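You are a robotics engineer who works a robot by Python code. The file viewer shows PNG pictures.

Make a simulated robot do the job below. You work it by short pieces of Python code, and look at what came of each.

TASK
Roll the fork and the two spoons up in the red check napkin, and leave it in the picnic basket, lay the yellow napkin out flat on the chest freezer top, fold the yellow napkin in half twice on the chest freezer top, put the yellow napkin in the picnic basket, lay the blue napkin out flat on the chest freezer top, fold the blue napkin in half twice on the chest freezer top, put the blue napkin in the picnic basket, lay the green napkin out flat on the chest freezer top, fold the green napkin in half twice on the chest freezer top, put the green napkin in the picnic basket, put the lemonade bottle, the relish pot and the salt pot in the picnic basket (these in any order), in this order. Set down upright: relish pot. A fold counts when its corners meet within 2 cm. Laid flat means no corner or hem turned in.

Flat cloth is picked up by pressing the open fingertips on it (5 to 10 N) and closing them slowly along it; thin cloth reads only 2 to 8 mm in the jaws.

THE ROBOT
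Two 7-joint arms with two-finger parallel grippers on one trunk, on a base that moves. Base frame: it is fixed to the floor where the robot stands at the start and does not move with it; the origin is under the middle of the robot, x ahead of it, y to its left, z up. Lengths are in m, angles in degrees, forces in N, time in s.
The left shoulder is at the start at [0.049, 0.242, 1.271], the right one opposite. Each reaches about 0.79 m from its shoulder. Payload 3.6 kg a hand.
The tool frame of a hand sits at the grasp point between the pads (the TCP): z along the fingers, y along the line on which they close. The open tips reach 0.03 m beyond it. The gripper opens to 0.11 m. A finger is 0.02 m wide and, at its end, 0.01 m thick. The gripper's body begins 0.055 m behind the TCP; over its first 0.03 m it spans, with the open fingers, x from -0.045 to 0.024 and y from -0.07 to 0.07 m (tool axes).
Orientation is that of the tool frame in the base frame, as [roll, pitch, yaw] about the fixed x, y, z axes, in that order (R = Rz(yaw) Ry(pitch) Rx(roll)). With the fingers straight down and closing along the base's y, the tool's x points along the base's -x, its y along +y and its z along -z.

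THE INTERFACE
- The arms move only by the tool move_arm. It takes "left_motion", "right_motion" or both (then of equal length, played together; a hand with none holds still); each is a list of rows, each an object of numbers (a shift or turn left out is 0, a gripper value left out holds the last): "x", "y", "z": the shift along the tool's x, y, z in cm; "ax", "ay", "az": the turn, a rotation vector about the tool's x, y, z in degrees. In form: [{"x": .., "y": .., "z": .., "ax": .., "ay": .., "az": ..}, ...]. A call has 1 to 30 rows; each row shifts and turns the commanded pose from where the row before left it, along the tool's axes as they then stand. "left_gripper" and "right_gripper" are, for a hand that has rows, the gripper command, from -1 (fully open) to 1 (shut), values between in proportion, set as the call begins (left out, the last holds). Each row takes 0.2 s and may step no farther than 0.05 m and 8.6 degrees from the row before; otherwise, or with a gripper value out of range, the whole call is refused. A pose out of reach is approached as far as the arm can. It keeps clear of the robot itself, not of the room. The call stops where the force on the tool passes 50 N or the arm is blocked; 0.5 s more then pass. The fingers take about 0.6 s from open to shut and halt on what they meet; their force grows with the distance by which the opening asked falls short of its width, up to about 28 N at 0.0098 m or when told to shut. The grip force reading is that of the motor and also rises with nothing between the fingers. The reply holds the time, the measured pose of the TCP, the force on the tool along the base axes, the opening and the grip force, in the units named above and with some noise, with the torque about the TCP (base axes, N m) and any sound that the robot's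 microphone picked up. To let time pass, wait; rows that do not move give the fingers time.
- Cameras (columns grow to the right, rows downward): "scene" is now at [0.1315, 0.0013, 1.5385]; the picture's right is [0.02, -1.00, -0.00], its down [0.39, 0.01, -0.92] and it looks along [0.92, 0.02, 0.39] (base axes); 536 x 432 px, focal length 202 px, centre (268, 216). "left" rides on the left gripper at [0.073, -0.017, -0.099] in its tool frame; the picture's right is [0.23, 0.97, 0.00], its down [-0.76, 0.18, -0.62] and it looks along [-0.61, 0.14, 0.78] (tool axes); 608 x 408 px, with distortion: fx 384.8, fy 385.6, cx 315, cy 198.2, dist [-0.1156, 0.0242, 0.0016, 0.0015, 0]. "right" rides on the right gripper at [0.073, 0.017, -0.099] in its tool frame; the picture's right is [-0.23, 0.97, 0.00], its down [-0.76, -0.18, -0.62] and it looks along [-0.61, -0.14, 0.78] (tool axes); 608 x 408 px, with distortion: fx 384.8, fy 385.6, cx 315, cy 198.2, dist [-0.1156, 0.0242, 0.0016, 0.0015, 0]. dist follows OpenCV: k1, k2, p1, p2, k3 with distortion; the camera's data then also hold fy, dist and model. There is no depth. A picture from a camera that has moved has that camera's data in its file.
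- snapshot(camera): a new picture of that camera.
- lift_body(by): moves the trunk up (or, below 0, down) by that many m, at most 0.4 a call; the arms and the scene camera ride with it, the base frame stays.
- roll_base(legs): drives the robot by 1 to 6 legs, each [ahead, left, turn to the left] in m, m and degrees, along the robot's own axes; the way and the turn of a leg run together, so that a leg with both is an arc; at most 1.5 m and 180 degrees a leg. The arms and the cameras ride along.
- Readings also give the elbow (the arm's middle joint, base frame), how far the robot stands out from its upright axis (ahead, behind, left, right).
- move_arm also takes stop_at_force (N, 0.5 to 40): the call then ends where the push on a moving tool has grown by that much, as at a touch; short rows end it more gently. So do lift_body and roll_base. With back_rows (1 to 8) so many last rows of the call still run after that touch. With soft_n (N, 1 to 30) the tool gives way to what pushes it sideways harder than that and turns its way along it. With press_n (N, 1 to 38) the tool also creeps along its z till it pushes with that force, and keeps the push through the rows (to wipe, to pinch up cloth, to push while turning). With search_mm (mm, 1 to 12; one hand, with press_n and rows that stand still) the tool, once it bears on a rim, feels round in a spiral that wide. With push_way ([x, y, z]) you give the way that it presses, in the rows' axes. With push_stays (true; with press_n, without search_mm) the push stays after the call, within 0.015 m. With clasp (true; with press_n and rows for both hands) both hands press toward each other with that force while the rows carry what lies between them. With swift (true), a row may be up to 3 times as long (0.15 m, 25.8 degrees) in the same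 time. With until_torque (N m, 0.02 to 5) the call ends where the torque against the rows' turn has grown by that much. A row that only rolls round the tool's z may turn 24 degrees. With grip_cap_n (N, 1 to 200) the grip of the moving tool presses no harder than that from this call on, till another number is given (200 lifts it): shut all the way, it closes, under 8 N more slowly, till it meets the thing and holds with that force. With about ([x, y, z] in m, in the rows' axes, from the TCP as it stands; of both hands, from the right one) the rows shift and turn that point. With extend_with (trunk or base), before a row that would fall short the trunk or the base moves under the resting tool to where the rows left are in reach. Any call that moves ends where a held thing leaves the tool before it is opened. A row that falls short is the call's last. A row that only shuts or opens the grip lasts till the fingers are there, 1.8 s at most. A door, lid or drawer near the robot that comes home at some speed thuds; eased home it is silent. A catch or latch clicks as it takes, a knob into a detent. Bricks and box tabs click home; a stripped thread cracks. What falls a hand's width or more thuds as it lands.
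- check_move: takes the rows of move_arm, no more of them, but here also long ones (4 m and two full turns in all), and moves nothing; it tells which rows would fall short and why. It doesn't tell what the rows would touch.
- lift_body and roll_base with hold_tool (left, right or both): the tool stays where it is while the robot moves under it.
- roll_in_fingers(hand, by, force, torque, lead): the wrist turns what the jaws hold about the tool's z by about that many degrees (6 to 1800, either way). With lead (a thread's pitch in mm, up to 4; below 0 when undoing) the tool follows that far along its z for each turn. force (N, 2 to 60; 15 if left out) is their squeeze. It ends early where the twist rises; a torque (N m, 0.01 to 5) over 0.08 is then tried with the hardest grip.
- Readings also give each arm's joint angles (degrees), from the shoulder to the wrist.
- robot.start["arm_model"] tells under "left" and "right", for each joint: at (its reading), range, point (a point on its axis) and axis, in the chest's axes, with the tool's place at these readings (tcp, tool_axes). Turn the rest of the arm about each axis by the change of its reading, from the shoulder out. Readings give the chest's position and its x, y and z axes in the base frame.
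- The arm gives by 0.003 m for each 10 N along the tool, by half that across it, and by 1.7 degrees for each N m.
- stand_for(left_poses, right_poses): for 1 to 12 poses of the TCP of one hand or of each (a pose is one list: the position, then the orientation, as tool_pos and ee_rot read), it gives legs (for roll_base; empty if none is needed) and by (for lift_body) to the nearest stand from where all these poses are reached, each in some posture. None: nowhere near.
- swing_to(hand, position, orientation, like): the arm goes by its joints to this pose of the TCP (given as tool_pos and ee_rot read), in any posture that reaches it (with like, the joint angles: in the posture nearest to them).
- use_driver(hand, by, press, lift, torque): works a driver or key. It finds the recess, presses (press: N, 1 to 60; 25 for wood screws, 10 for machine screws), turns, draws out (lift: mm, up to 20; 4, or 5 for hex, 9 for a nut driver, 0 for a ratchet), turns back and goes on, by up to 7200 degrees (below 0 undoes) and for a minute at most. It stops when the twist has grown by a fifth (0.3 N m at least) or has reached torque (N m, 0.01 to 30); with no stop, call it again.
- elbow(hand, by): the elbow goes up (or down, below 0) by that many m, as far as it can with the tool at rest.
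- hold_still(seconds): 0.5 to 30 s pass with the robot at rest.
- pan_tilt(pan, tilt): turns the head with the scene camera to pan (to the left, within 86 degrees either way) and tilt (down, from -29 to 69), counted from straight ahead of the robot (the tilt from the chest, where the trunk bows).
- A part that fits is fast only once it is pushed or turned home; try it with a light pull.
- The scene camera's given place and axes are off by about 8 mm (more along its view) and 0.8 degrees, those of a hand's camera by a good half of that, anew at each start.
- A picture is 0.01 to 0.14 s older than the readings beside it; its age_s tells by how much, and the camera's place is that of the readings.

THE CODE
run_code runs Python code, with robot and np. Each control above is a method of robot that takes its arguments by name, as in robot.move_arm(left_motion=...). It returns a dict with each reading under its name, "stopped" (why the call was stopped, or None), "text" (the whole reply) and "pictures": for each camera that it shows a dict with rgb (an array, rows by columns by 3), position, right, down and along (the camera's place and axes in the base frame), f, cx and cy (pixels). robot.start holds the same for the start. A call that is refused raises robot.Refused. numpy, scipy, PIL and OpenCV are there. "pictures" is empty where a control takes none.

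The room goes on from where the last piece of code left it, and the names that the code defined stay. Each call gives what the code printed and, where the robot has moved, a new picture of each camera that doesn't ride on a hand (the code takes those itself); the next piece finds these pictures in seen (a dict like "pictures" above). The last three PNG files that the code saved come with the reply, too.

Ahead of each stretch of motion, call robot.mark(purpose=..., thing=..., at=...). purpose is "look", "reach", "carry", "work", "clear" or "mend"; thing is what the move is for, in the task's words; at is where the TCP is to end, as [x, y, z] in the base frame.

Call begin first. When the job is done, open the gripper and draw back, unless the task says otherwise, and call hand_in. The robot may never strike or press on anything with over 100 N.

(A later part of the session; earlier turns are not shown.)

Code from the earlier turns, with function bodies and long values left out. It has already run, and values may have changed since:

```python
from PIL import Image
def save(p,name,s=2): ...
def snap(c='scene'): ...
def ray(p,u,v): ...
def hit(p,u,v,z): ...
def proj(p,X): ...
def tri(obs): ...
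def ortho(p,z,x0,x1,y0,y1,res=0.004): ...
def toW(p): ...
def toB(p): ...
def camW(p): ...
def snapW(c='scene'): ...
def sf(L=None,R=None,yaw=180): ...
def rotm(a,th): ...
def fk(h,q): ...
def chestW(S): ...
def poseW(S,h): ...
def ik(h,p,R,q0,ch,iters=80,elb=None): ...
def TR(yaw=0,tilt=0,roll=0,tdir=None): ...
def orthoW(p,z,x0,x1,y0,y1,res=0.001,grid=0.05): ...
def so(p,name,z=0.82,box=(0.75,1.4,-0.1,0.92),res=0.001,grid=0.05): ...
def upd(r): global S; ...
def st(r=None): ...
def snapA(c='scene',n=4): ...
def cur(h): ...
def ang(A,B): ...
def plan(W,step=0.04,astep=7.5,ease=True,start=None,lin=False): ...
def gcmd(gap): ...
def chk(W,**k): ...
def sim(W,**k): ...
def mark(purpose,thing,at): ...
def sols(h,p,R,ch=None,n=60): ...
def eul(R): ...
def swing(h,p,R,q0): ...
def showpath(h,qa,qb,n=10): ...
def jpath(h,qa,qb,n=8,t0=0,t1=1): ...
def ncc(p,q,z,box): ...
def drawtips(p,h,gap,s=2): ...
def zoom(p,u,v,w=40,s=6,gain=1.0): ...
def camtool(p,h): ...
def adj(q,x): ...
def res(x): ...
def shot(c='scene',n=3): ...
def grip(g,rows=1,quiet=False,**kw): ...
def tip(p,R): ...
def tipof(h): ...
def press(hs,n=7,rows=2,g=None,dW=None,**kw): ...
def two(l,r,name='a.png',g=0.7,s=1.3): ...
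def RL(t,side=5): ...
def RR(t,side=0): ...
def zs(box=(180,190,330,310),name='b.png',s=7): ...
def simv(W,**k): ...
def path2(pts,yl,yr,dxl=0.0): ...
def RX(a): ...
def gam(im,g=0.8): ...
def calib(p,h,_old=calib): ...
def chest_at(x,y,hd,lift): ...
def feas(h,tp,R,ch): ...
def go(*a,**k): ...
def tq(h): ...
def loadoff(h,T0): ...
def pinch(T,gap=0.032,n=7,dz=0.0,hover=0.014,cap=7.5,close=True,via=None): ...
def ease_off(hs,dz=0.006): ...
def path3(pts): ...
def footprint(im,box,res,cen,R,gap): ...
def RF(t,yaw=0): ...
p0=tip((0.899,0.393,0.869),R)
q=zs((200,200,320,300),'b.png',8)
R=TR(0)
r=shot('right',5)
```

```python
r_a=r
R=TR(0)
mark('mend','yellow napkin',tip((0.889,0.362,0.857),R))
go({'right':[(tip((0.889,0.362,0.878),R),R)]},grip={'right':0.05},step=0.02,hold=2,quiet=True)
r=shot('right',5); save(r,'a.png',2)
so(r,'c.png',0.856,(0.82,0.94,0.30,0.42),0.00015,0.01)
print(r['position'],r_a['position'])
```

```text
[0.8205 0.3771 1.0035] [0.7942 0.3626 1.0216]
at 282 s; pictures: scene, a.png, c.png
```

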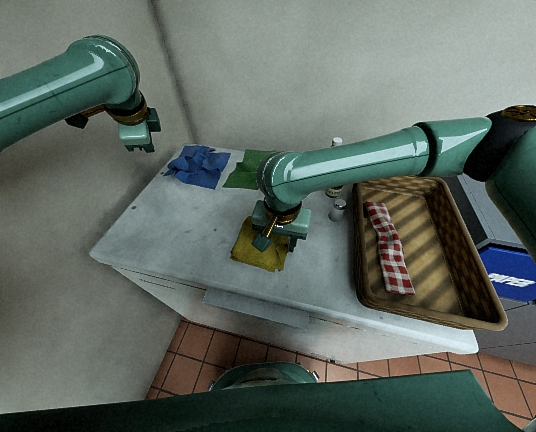

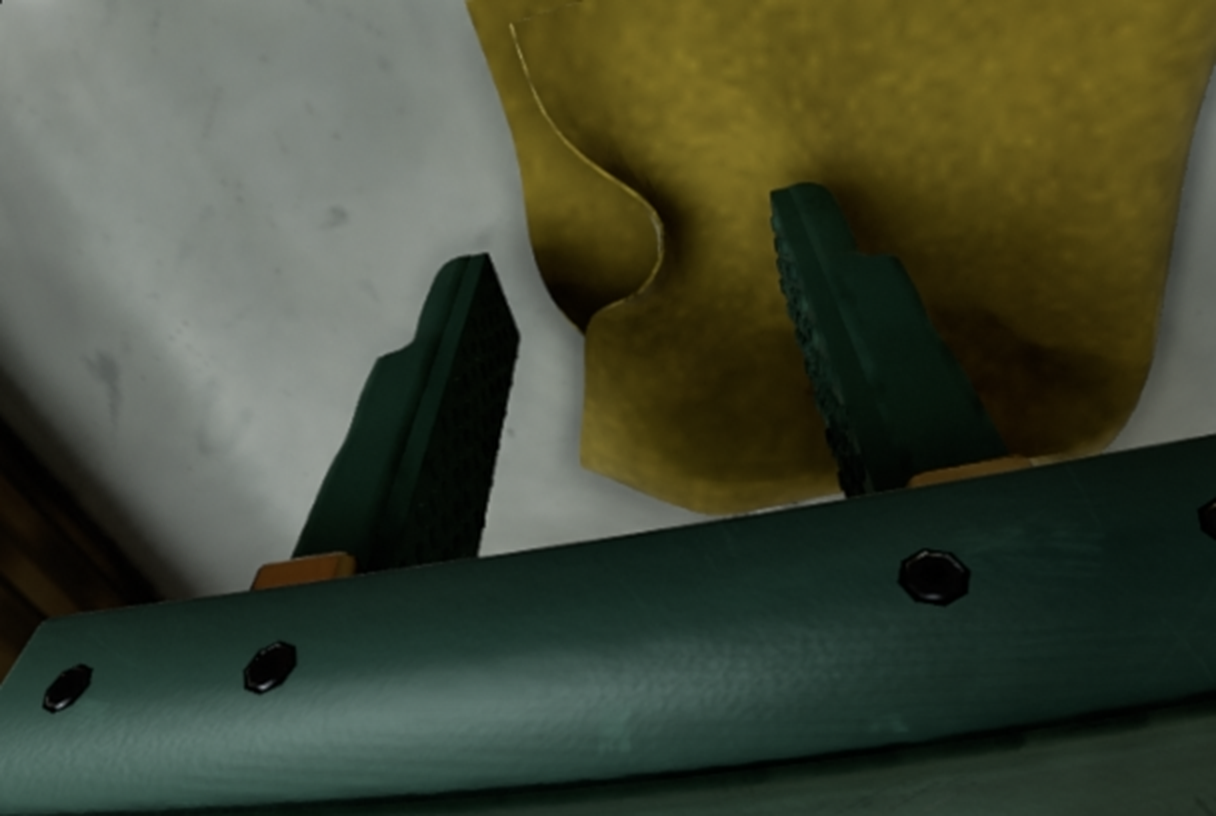

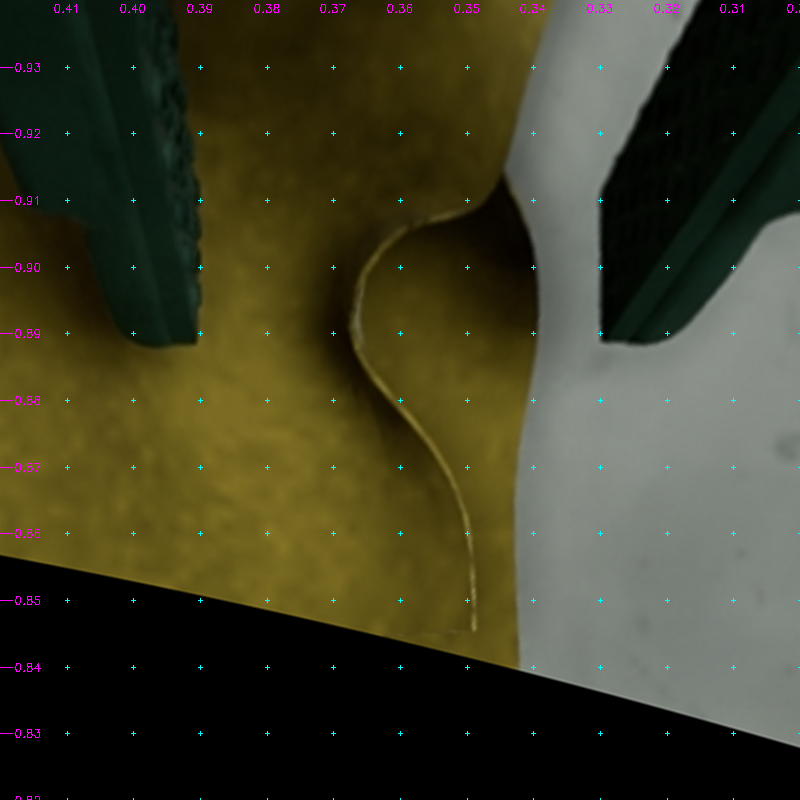

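```python
R=RF(5)
go({'right':[(tip((0.891,0.361,0.8555),R),R)]},step=0.012,hold=2)
upd(robot.move_arm(right_motion=[{'x':0.0}]*2,right_gripper=1.0,grip_cap_n=7.5)); st()
r=shot('right',5); save(r,'a.png',2)
q=zs((200,200,320,300),'b.png',8)
```

```text
t 282.6 stopped None | base [0.4864 0.2987] 17.6 chest [0.5378 0.3142 1.1714] pitch 9.3 out [0.65, 0.32, 0.48, 0.42]
  left [0.9996 0.7207 1.0377] z [ 0.33  0.34 -0.88] y [0.78 0.42 0.45] F [ 0.3  0.4 -0.4] gap 0.0 g 8.0 elb [0.68 0.79 1.17] q [  98   38  -81   89   98 -113    9]
  right [0.8906 0.3582 0.8865] z [ 0.    0.09 -1.  ] y [-0.    1.    0.09] F [ 0.  -0.1 -0.3] gap 0.0502 g 0.0 elb [0.94 0.06 1.14] q [  94   28 -102  114  104  -88  132]
t 286.7 stopped None | base [0.4864 0.2986] 17.6 chest [0.5374 0.3142 1.1715] pitch 9.3 out [0.65, 0.32, 0.48, 0.42]
  left [0.9994 0.7206 1.0378] z [ 0.33  0.34 -0.88] y [0.78 0.42 0.45] F [ 0.5  0.4 -0.4] gap 0.0 g 8.9 elb [0.68 0.79 1.17] q [  98   38  -81   89   98 -113    9]
  right [0.8901 0.3585 0.888 ] z [ 0.    0.09 -1.  ] y [-0.01  1.    0.09] F [-1.1 -0.6  5.6] gap 0.005 g 8.3 elb [0.94 0.06 1.14] q [  94   28 -102  114  104  -88  132]
at 287 s; pictures: scene, a.png, b.png
```

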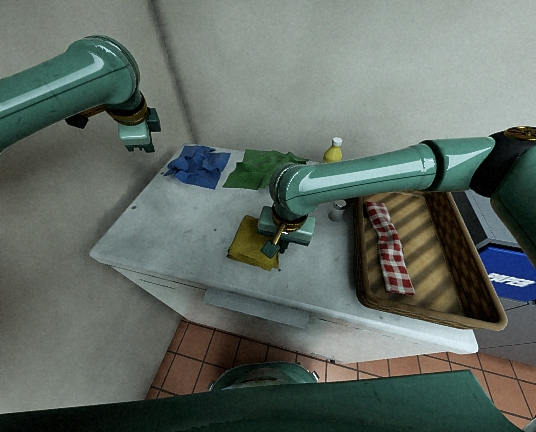

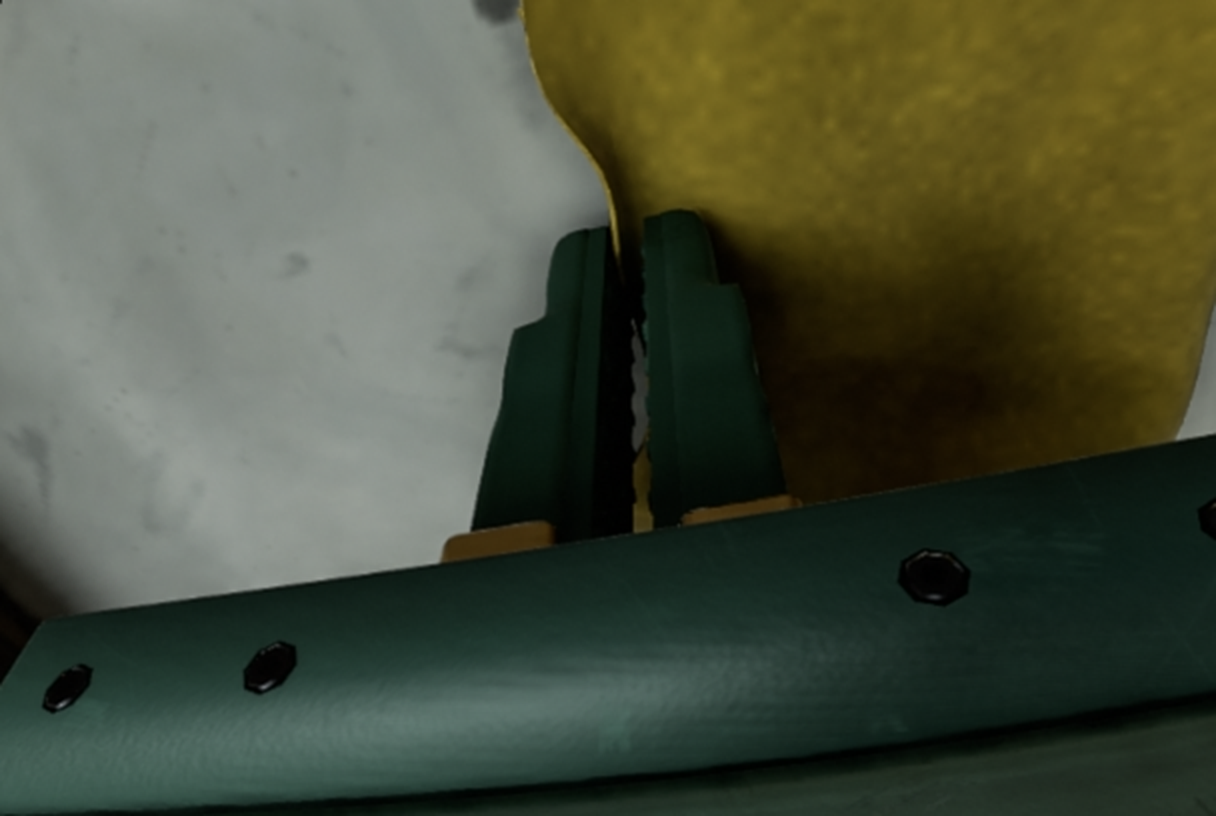

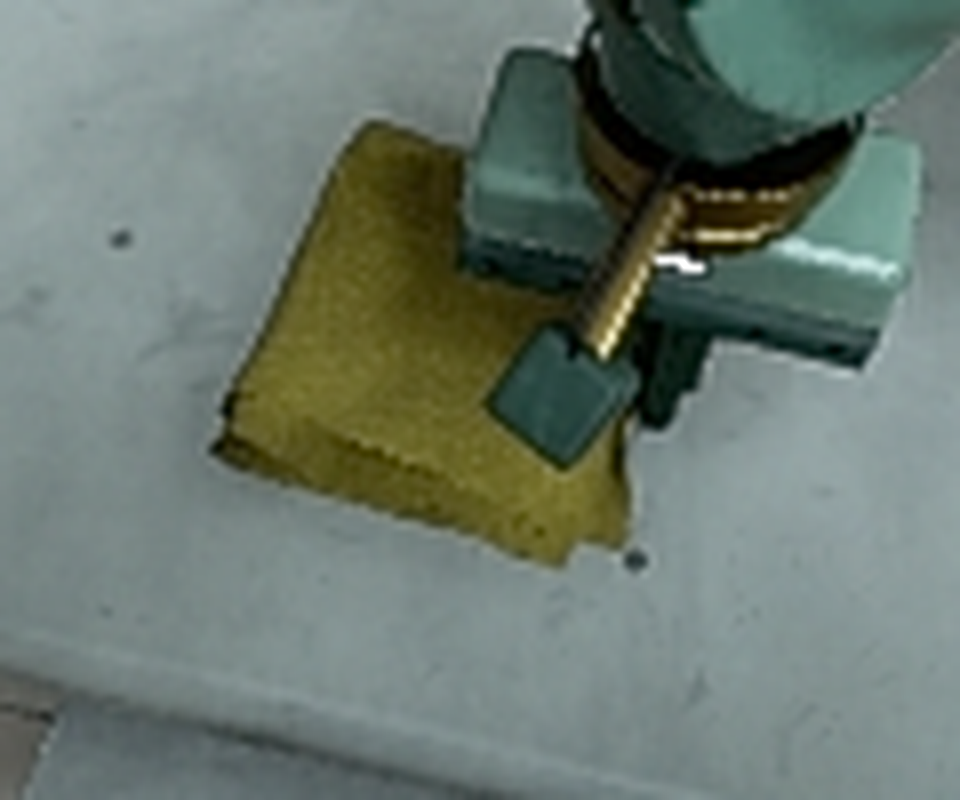

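```python
ease_off(['right'],0.005)
R=RF(20)
go({'right':[(tip((0.891,0.378,0.89),R),R)]},step=0.012,hold=2)
r=shot('right',5); save(r,'a.png',2)
q=zs((200,200,320,300),'b.png',8)
```

```text
eased [('right', array([0.8909, 0.3603, 0.8607]), 0.0021, 27.9)]
t 288.7 stopped None | base [0.4864 0.2987] 17.6 chest [0.5378 0.3143 1.1714] pitch 9.3 out [0.65, 0.32, 0.48, 0.46]
  left [0.9996 0.7207 1.0376] z [ 0.32  0.34 -0.88] y [0.78 0.43 0.45] F [ 0.3  0.2 -0.3] gap 0.0 g 9.2 elb [0.68 0.79 1.17] q [  98   38  -81   89   98 -113    9]
  right [0.8911 0.3676 0.9187] z [ 0.    0.34 -0.94] y [0.01 0.94 0.34] F [-0.2  0.2 -0.2] gap 0.0021 g 28.1 elb [0.93 0.02 1.13] q [ 91  36 -95 121  96 -78 127]
at 289 s; pictures: scene, a.png, b.png
```

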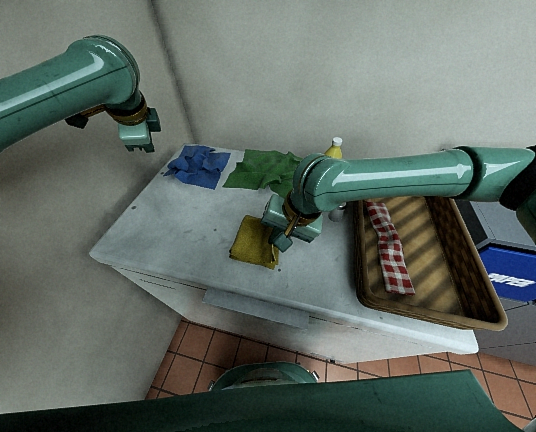

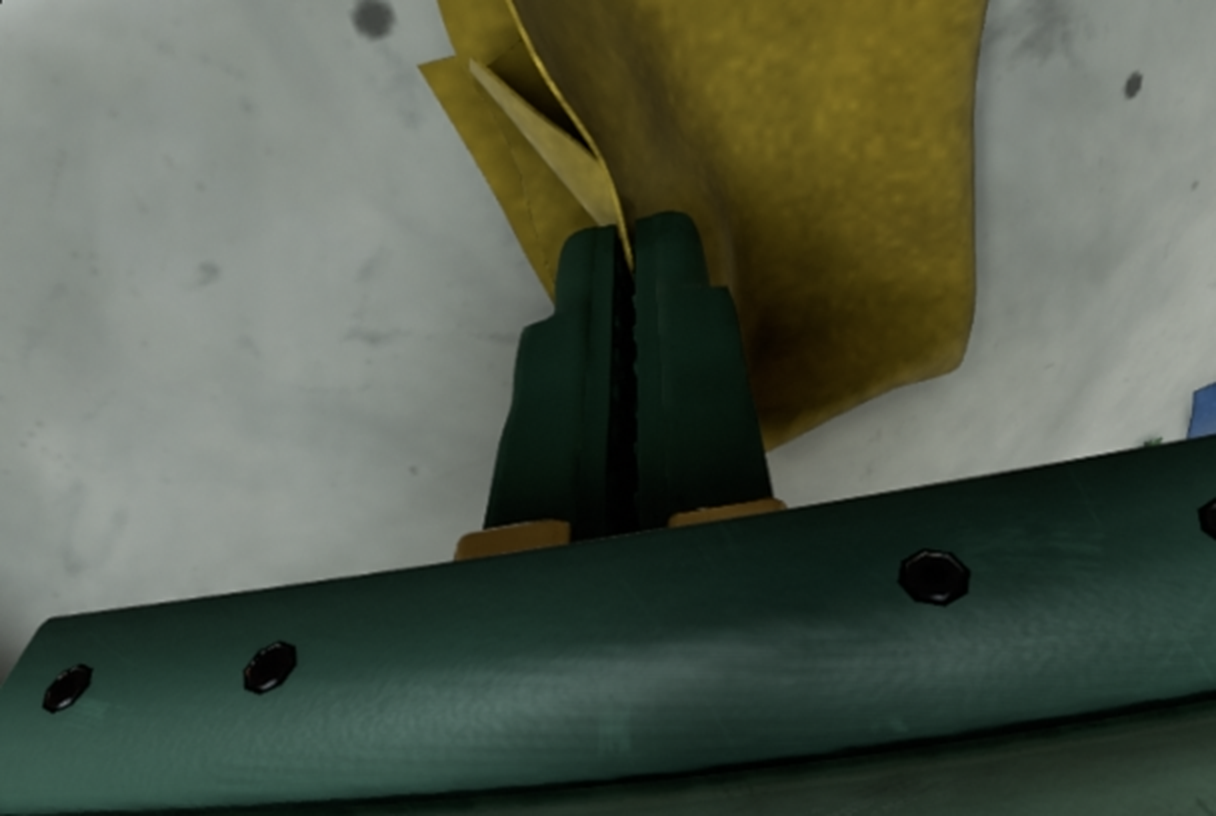

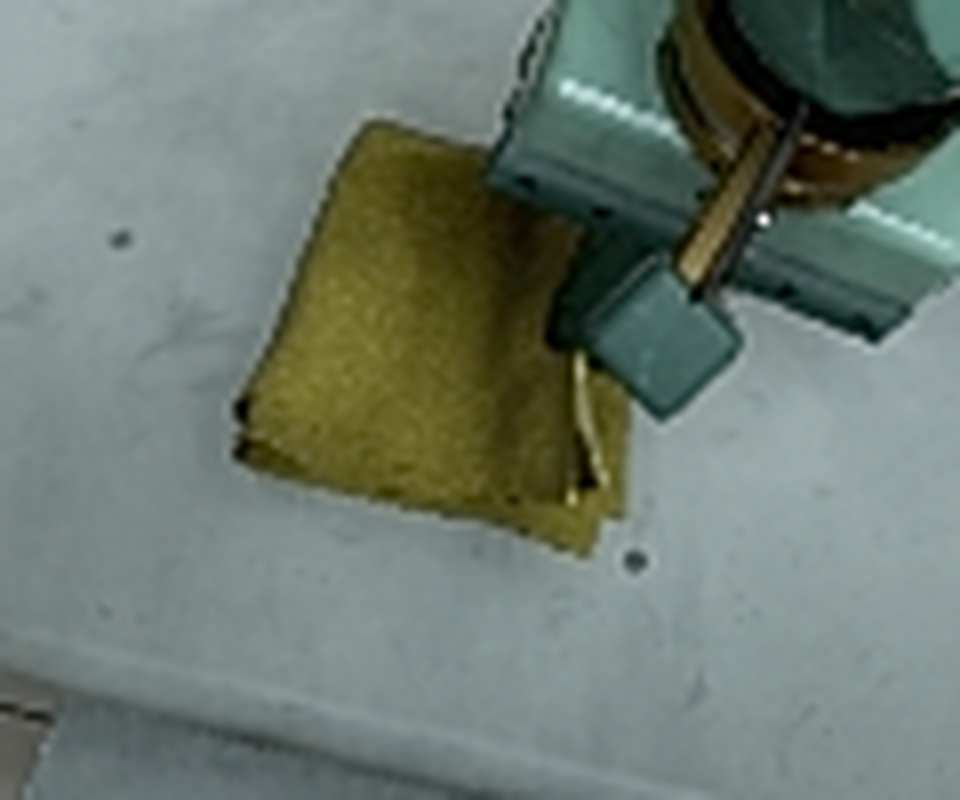

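```python
print('A',hit(r,419/2,66/2,0.853))
mark('mend','yellow napkin',tip((0.888,0.42,0.895),RF(35)))
go({'right':[(tip((0.890,0.43,0.935),RF(15)),RF(15)),(tip((0.889,0.485,0.955),RF(10)),RF(10))]},step=0.02,hold=1)
q=zs((200,190,320,290),'b.png',8)
r=shot('right',5); save(r,'a.png',2)
so(q,'c.png',0.855,(0.78,1.05,0.28,0.56),0.0004,0.02)
```

```text
A [0.8521 0.3548 0.853 ]
t 290.7 stopped None | base [0.4864 0.2987] 17.6 chest [0.5376 0.3144 1.1714] pitch 9.3 out [0.65, 0.32, 0.48, 0.32]
  left [0.9996 0.7208 1.0376] z [ 0.33  0.34 -0.88] y [0.78 0.43 0.45] F [ 0.3  0.1 -0.1] gap 0.0 g 8.9 elb [0.68 0.79 1.17] q [  98   38  -81   89   98 -113    9]
  right [0.8882 0.4807 0.9847] z [ 0.    0.18 -0.98] y [0.   0.98 0.18] F [-0.1  0.1 -0.1] gap 0.0021 g 28.2 elb [0.93 0.16 1.19] q [104   9 -95  97 118 -90 132]
at 291 s; pictures: scene, b.png, a.png, c.png
```

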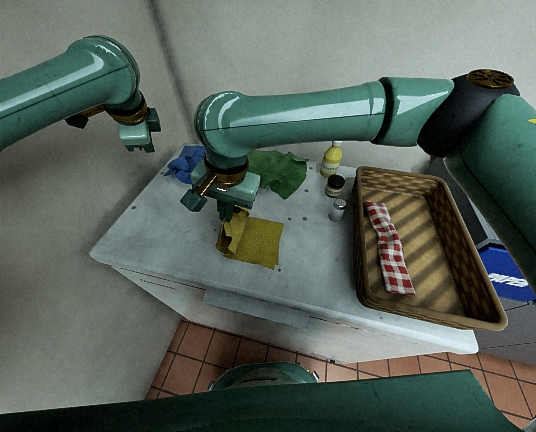

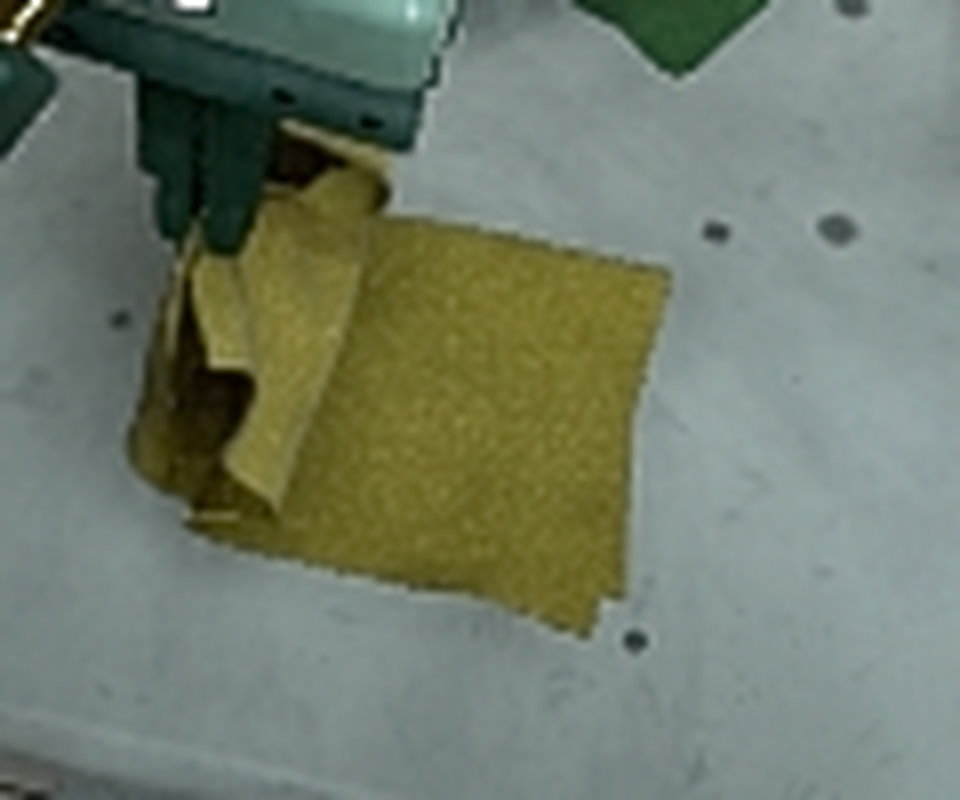

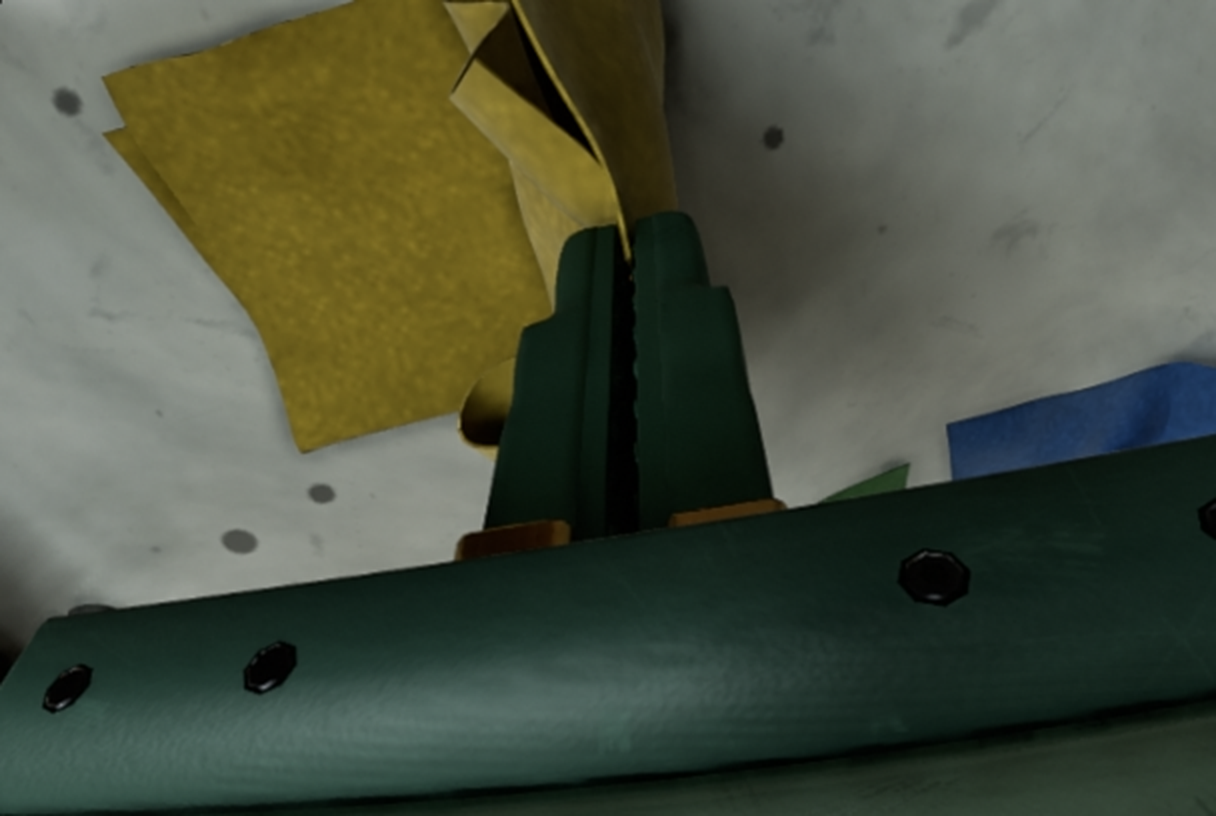

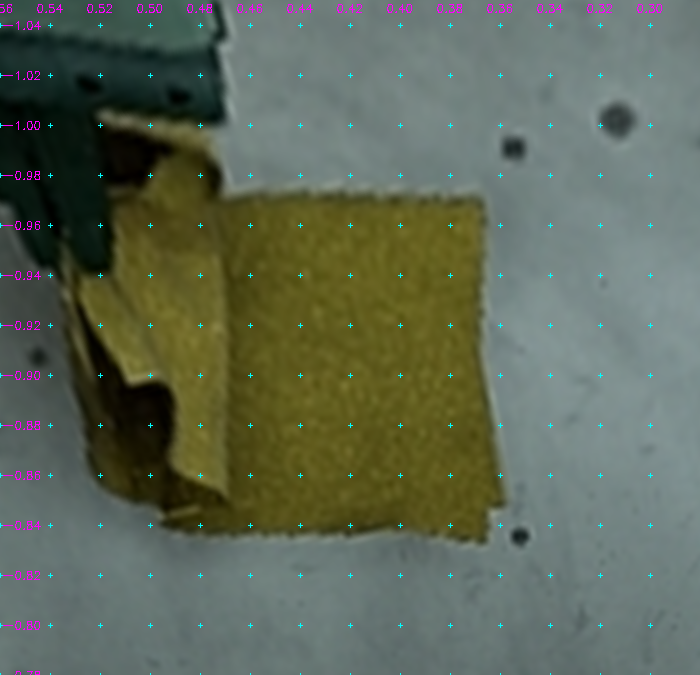

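```python
go({'right':[(tip((0.889,0.44,0.935),RF(22)),RF(22)),(tip((0.888,0.405,0.90),RF(35)),RF(35)),(tip((0.887,0.392,0.880),RF(40)),RF(40))]},step=0.015,hold=2)
q=zs((200,200,320,300),'b.png',8)
r=shot('right',5); save(r,'a.png',2)
so(q,'c.png',0.855,(0.78,1.05,0.28,0.56),0.0004,0.02)
```

```text
t 294.0 stopped None | base [0.4864 0.2987] 17.6 chest [0.5371 0.314  1.1727] pitch 9.3 out [0.65, 0.32, 0.48, 0.51]
  left [0.9997 0.7209 1.0376] z [ 0.32  0.34 -0.88] y [0.78 0.43 0.45] F [ 0.2  0.5 -0.7] gap 0.0 g 8.6 elb [0.68 0.79 1.17] q [  97   38  -81   89   98 -113    9]
  right [0.8872 0.3719 0.9033] z [-0.    0.64 -0.77] y [0.   0.77 0.64] F [-0.   0.1 -0.2] gap 0.0021 g 28.0 elb [ 0.9  -0.04  1.07] q [ 74  46 -87 125  77 -57 115]
at 294 s; pictures: scene, b.png, a.png, c.png
```

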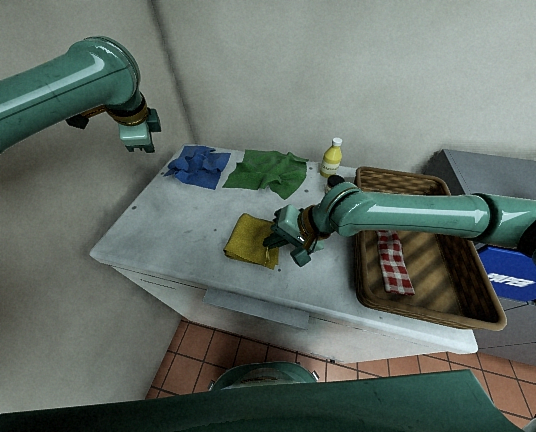

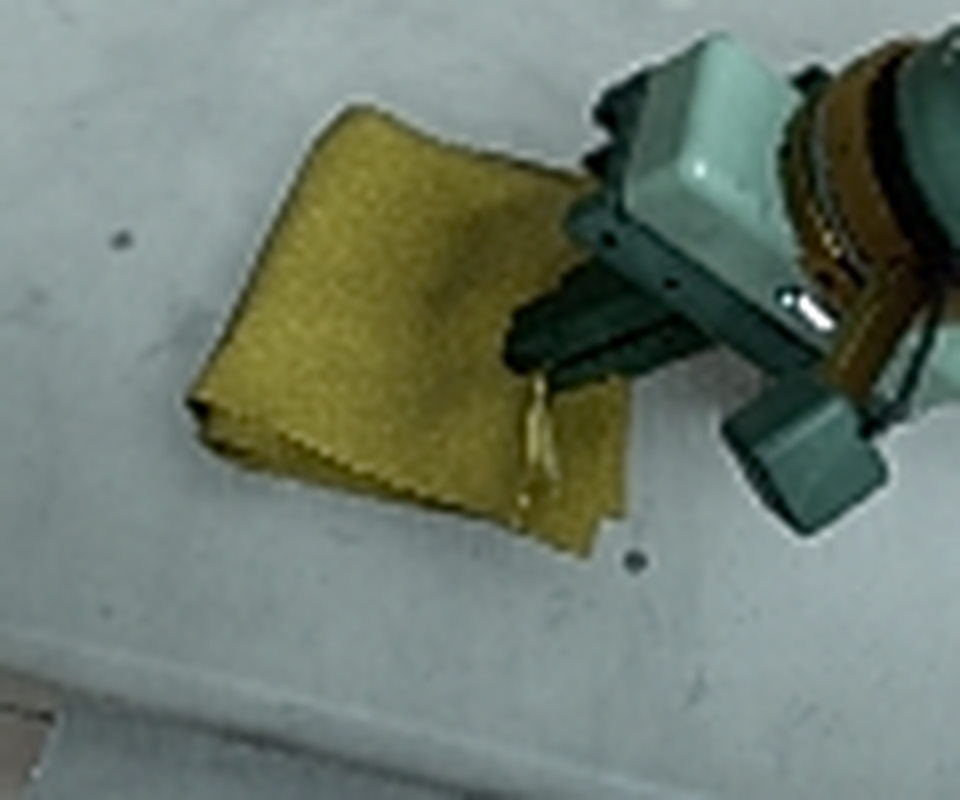

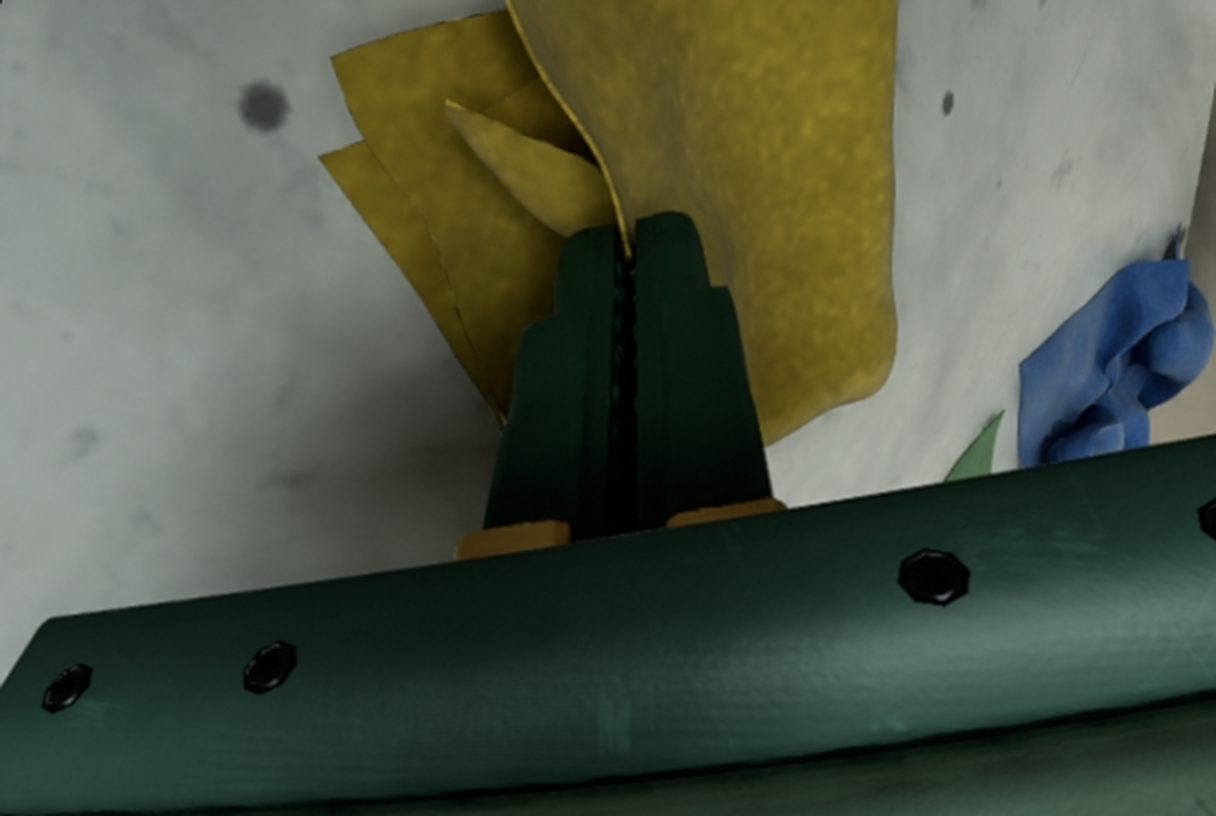

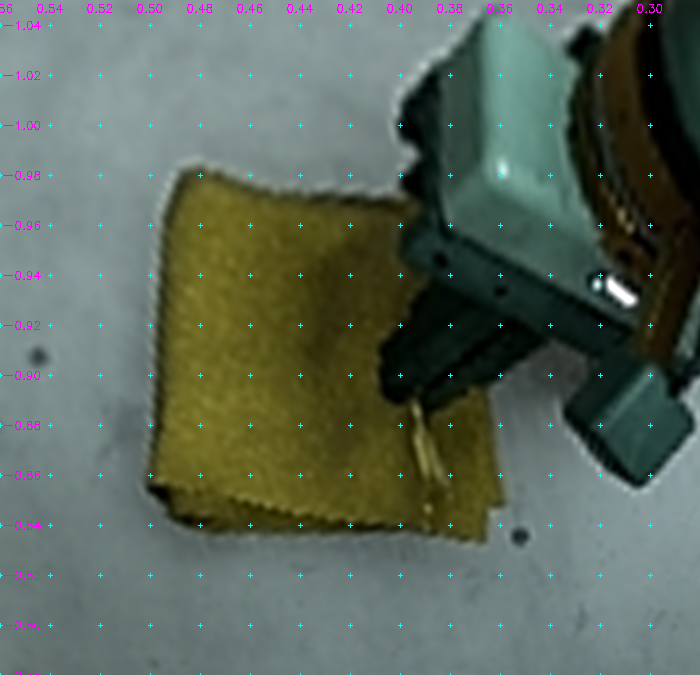

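```python
print('A',hit(r,319/2,157/2,0.853),'B',hit(r,331/2,57/2,0.854))
print('C',tri([(r,447/2,101/2),(q,556/8+200-0.44,483/8+200-0.44)]))
for z in (0.86,0.87,0.88,0.89): print(z,'C',hit(r,447/2,101/2,z),hit(q,556/8+200-0.44,483/8+200-0.44,z),'D',hit(q,519/8+200-.44,527/8+200-.44,z))
im=Image.fromarray(gam(r['rgb'],0.6)).crop((140,0,380,160)).resize((1200,800),Image.LANCZOS); im.save('a.png')
```

```text
A [0.852  0.3531 0.853 ] B [0.8382 0.3616 0.854 ]
C (array([0.8543, 0.38  , 0.8522]), [0.0016, 0.0016])
0.86 C [0.8509 0.3756 0.86  ] [0.8522 0.3801 0.86  ] D [0.8358 0.3875 0.86  ]
0.87 C [0.8484 0.3713 0.87  ] [0.8475 0.379  0.87  ] D [0.8315 0.3863 0.87  ]
0.88 C [0.8459 0.367  0.88  ] [0.8428 0.378  0.88  ] D [0.8272 0.3851 0.88  ]
0.89 C [0.8434 0.3628 0.89  ] [0.8381 0.3769 0.89  ] D [0.8228 0.3838 0.89  ]
at 294 s; pictures: a.png
```

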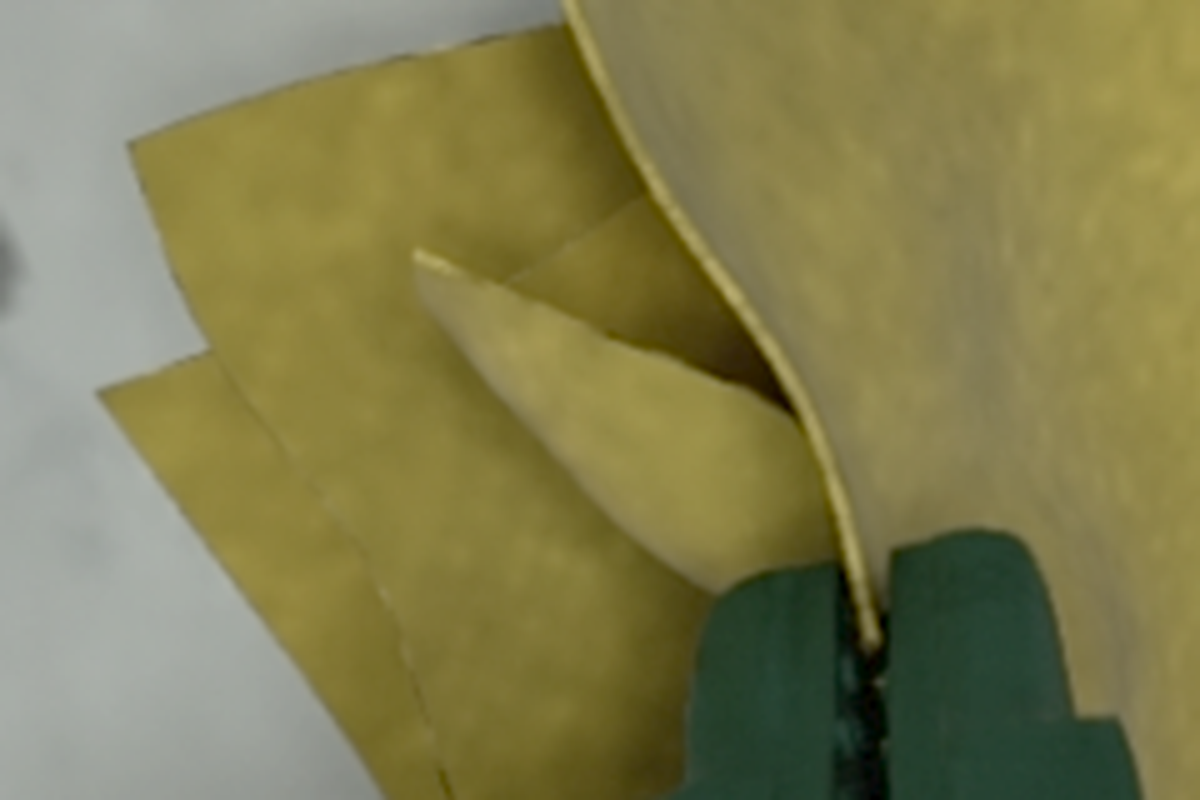

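```python
R=RF(40); p0=tip((0.892,0.380,0.869),R)
go({'right':[(p0,R)]},step=0.012,hold=2,quiet=True)
q=shot('scene',5); so(q,'b.png',0.855,(0.78,1.05,0.28,0.56),0.0004,0.02)
r=shot('right',5); save(r,'a.png',2)
```

```text
at 295 s; pictures: scene, b.png, a.png
```

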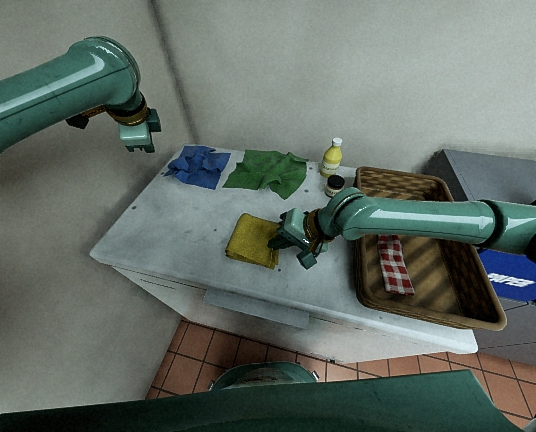

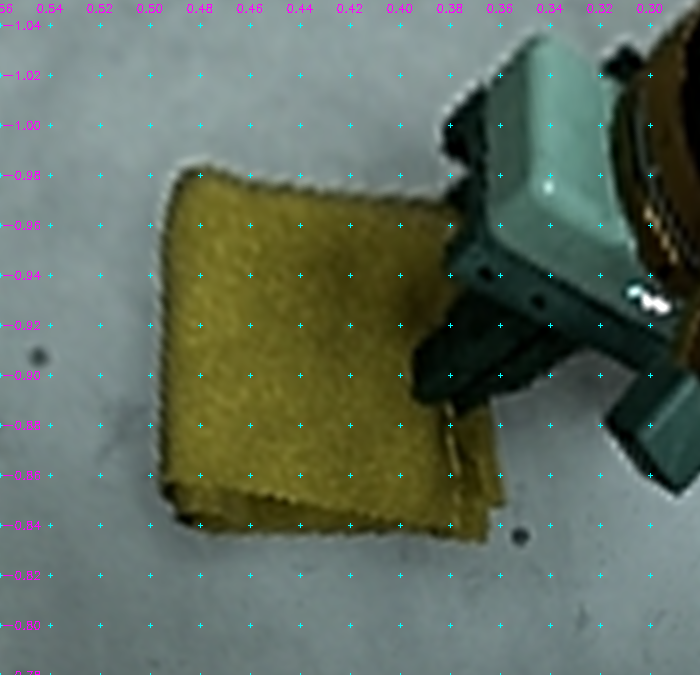

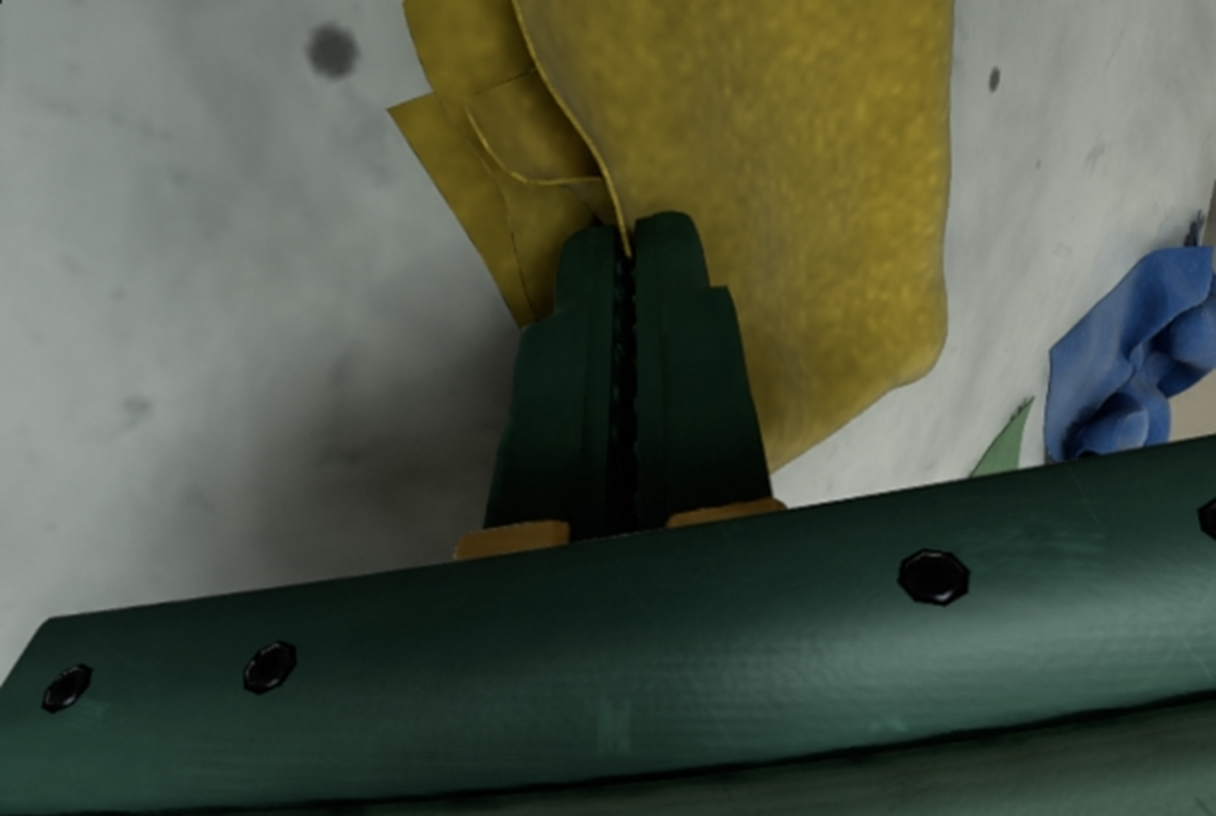

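```python
p0=tip((0.897,0.374,0.868),R)
go({'right':[(p0,R)]},step=0.012,hold=1,quiet=True)
mark('clear','yellow napkin',tip((0.865,0.345,0.90),TR(0)))
grip({'right':0.016},rows=1,quiet=True)
go({'right':[(p0-0.028*R[:,2],R),(tip((0.865,0.345,0.902),TR(0)),TR(0))]},step=0.015,hold=3)
r=shot('right',5); save(r,'a.png',2)
so(r,'c.png',0.856,(0.80,0.92,0.30,0.42),0.00015,0.01)
q=zs((200,200,320,300),'b.png',8)
```

```text
t 299.3 stopped None | base [0.4864 0.2987] 17.6 chest [0.5371 0.314  1.1727] pitch 9.3 out [0.65, 0.32, 0.48, 0.41]
  left [0.9996 0.7208 1.0375] z [ 0.32  0.34 -0.88] y [0.78 0.43 0.45] F [ 0.2  0.5 -0.5] gap 0.0 g 8.7 elb [0.68 0.79 1.17] q [  97   38  -81   89   98 -113    9]
  right [0.8639 0.3457 0.9307] z [ 0.01  0.   -1.  ] y [-0.  1.  0.] F [ 0.1 -0.2 -0.1] gap 0.016 g 0.0 elb [0.94 0.07 1.17] q [ 101   26 -102  120  115  -96  141]
at 299 s; pictures: scene, a.png, c.png, b.png
```

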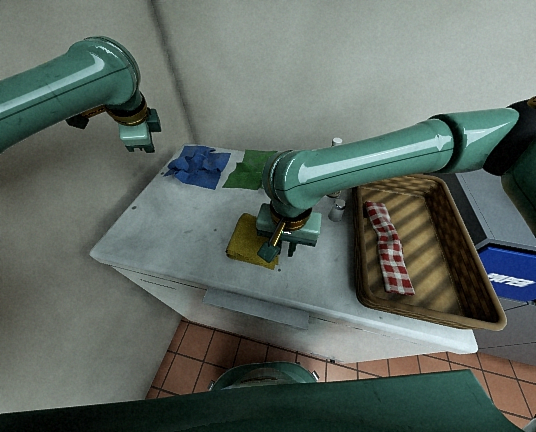

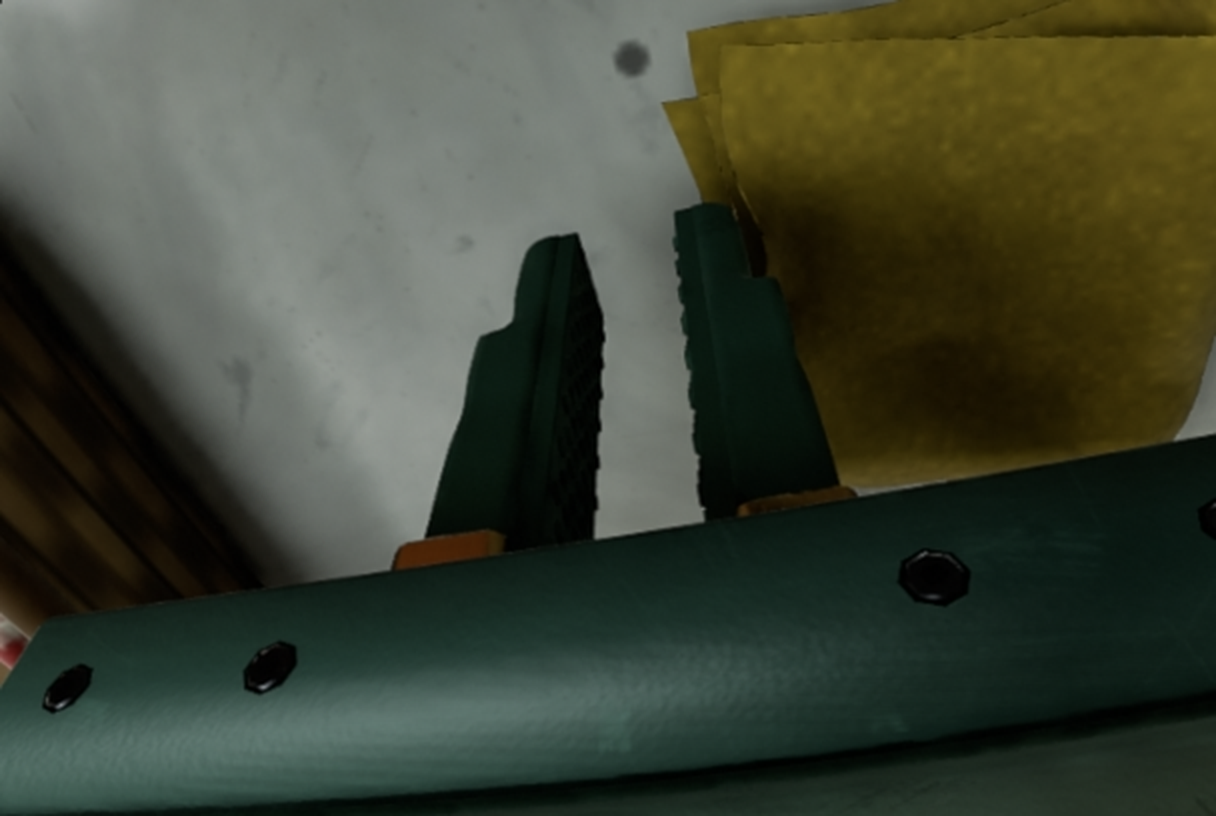

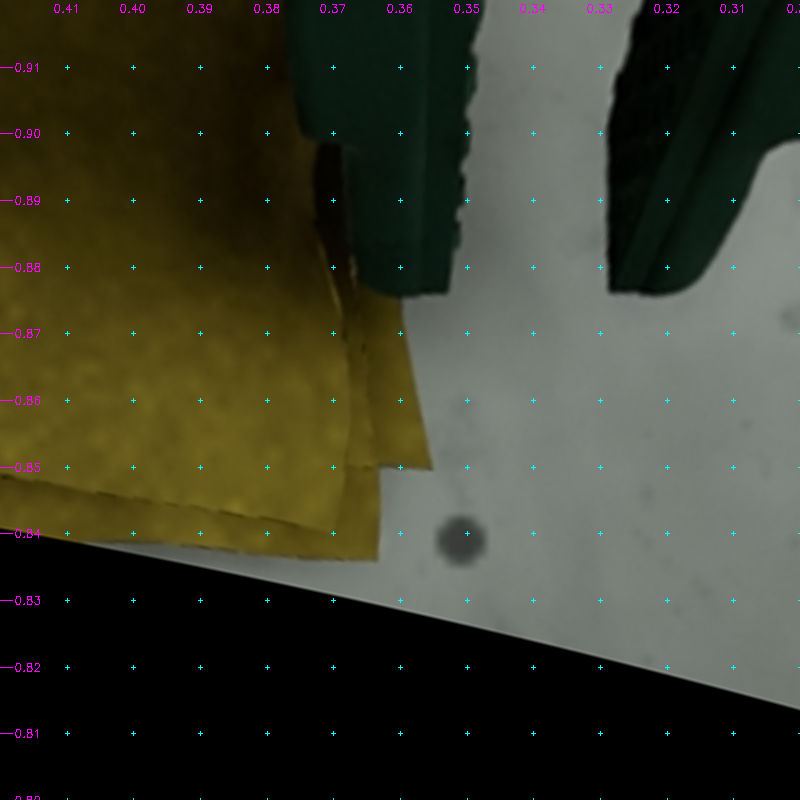

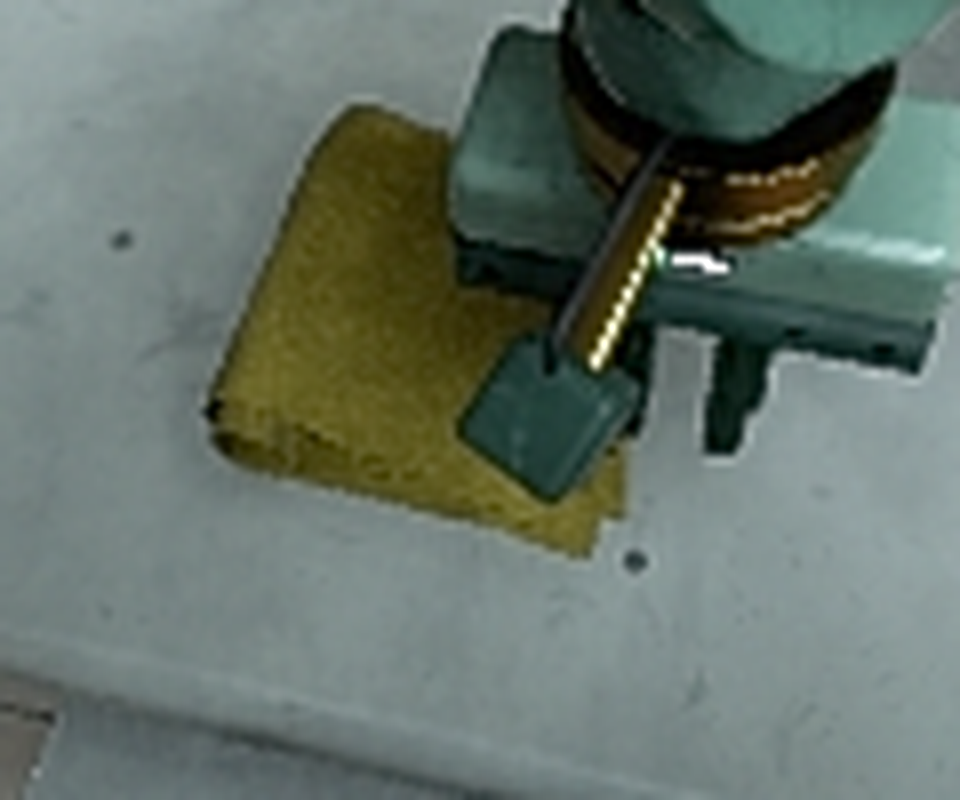

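```python
def RB(t,yaw=-90): return rotm([0,-1,0],np.radians(t))@TR(yaw)
for yw in (-90,-80,-70):
    print(yw); simv({'right':[(tip((0.90,0.38,0.86),TR(0)),TR(0)),(tip((0.90,0.42,1.03),TR(0)),TR(0)),(tip((0.95,0.15,1.08),TR(-45)),TR(-45)),(tip((1.14,0.02,1.02),RB(10,yw)),RB(10,yw)),(tip((1.06,0.02,0.88),RB(35,yw)),RB(35,yw))]})
print(robot.start['arm_model']['right'].keys() if isinstance(robot.start['arm_model']['right'],dict) else None)
m=robot.start['arm_model']['right']
print([j['range'] for j in m['joints']] if 'joints' in m else m)
q=shot('scene',5); so(q,'c.png',0.86,(0.75,1.3,-0.15,0.35),0.0007,0.05)
```

```text
-90
right err 0.0559 q [ 77.  87. -90. 124.  60. -67. 170.] elb [ 0.76 -0.19  1.15] maxY 0.131 minZ 1.142 margin j7 2
-80
right err 0.0084 q [ 100.   87. -113.  124.   59.  -66.  170.] elb [ 0.76 -0.19  1.16] maxY 0.130 minZ 1.141 margin j7 2
-70
right err 0.0001 q [ 101.   87. -114.  124.   59.  -66.  162.] elb [ 0.76 -0.19  1.16] maxY 0.130 minZ 1.141 margin j7 10
dict_keys(['at', 'range', 'point', 'axis', 'slides', 'tcp', 'tool_axes'])
{'at': [62.29, 13.06, 77.76, 89.71, 71.24, 136.98, 33.96], 'range': [[-66.0, 170.0], [-23.0, 147.0], [-147.0, 147.0], [2.0, 144.0], [-164.0, 164.0], [-164.0, 164.0], [-172.0, 172.0]], 'point': [[0.0194, -0.1735, 0.0002], [0.0194, -0.2416, 0.0003], [0.1001, -0.2627, -0.0421], [0.2857, -0.3398, -0.1325], [0.3023, -0.4341, -0.1192], [0.2842, -0.6208, -0.0628], [0.2885, -0.6206, -0.1176]], 'axis': [[0.0, -1.0, 0.0001], [-0.4647, -0.0001, -0.8855], [0.8626, -0.226, -0.4526], [-0.4965, -0.2066, -0.8431], [-0.0926, -0.9531, 0.2881], [0.5231, -0.7156, -0.463], [0.0789, 0.0037, -0.9969]], 'slides': [False, False, False, False, False, False, False], 'tcp': [0.2991, -0.6201, -0.2522], 'tool_axes': [[-0.9969, -0.0016, -0.0789], [-0.0019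, 1.0, 0.0035], [0.0789, 0.0037, -0.9969]]}
at 299 s; pictures: c.png
```

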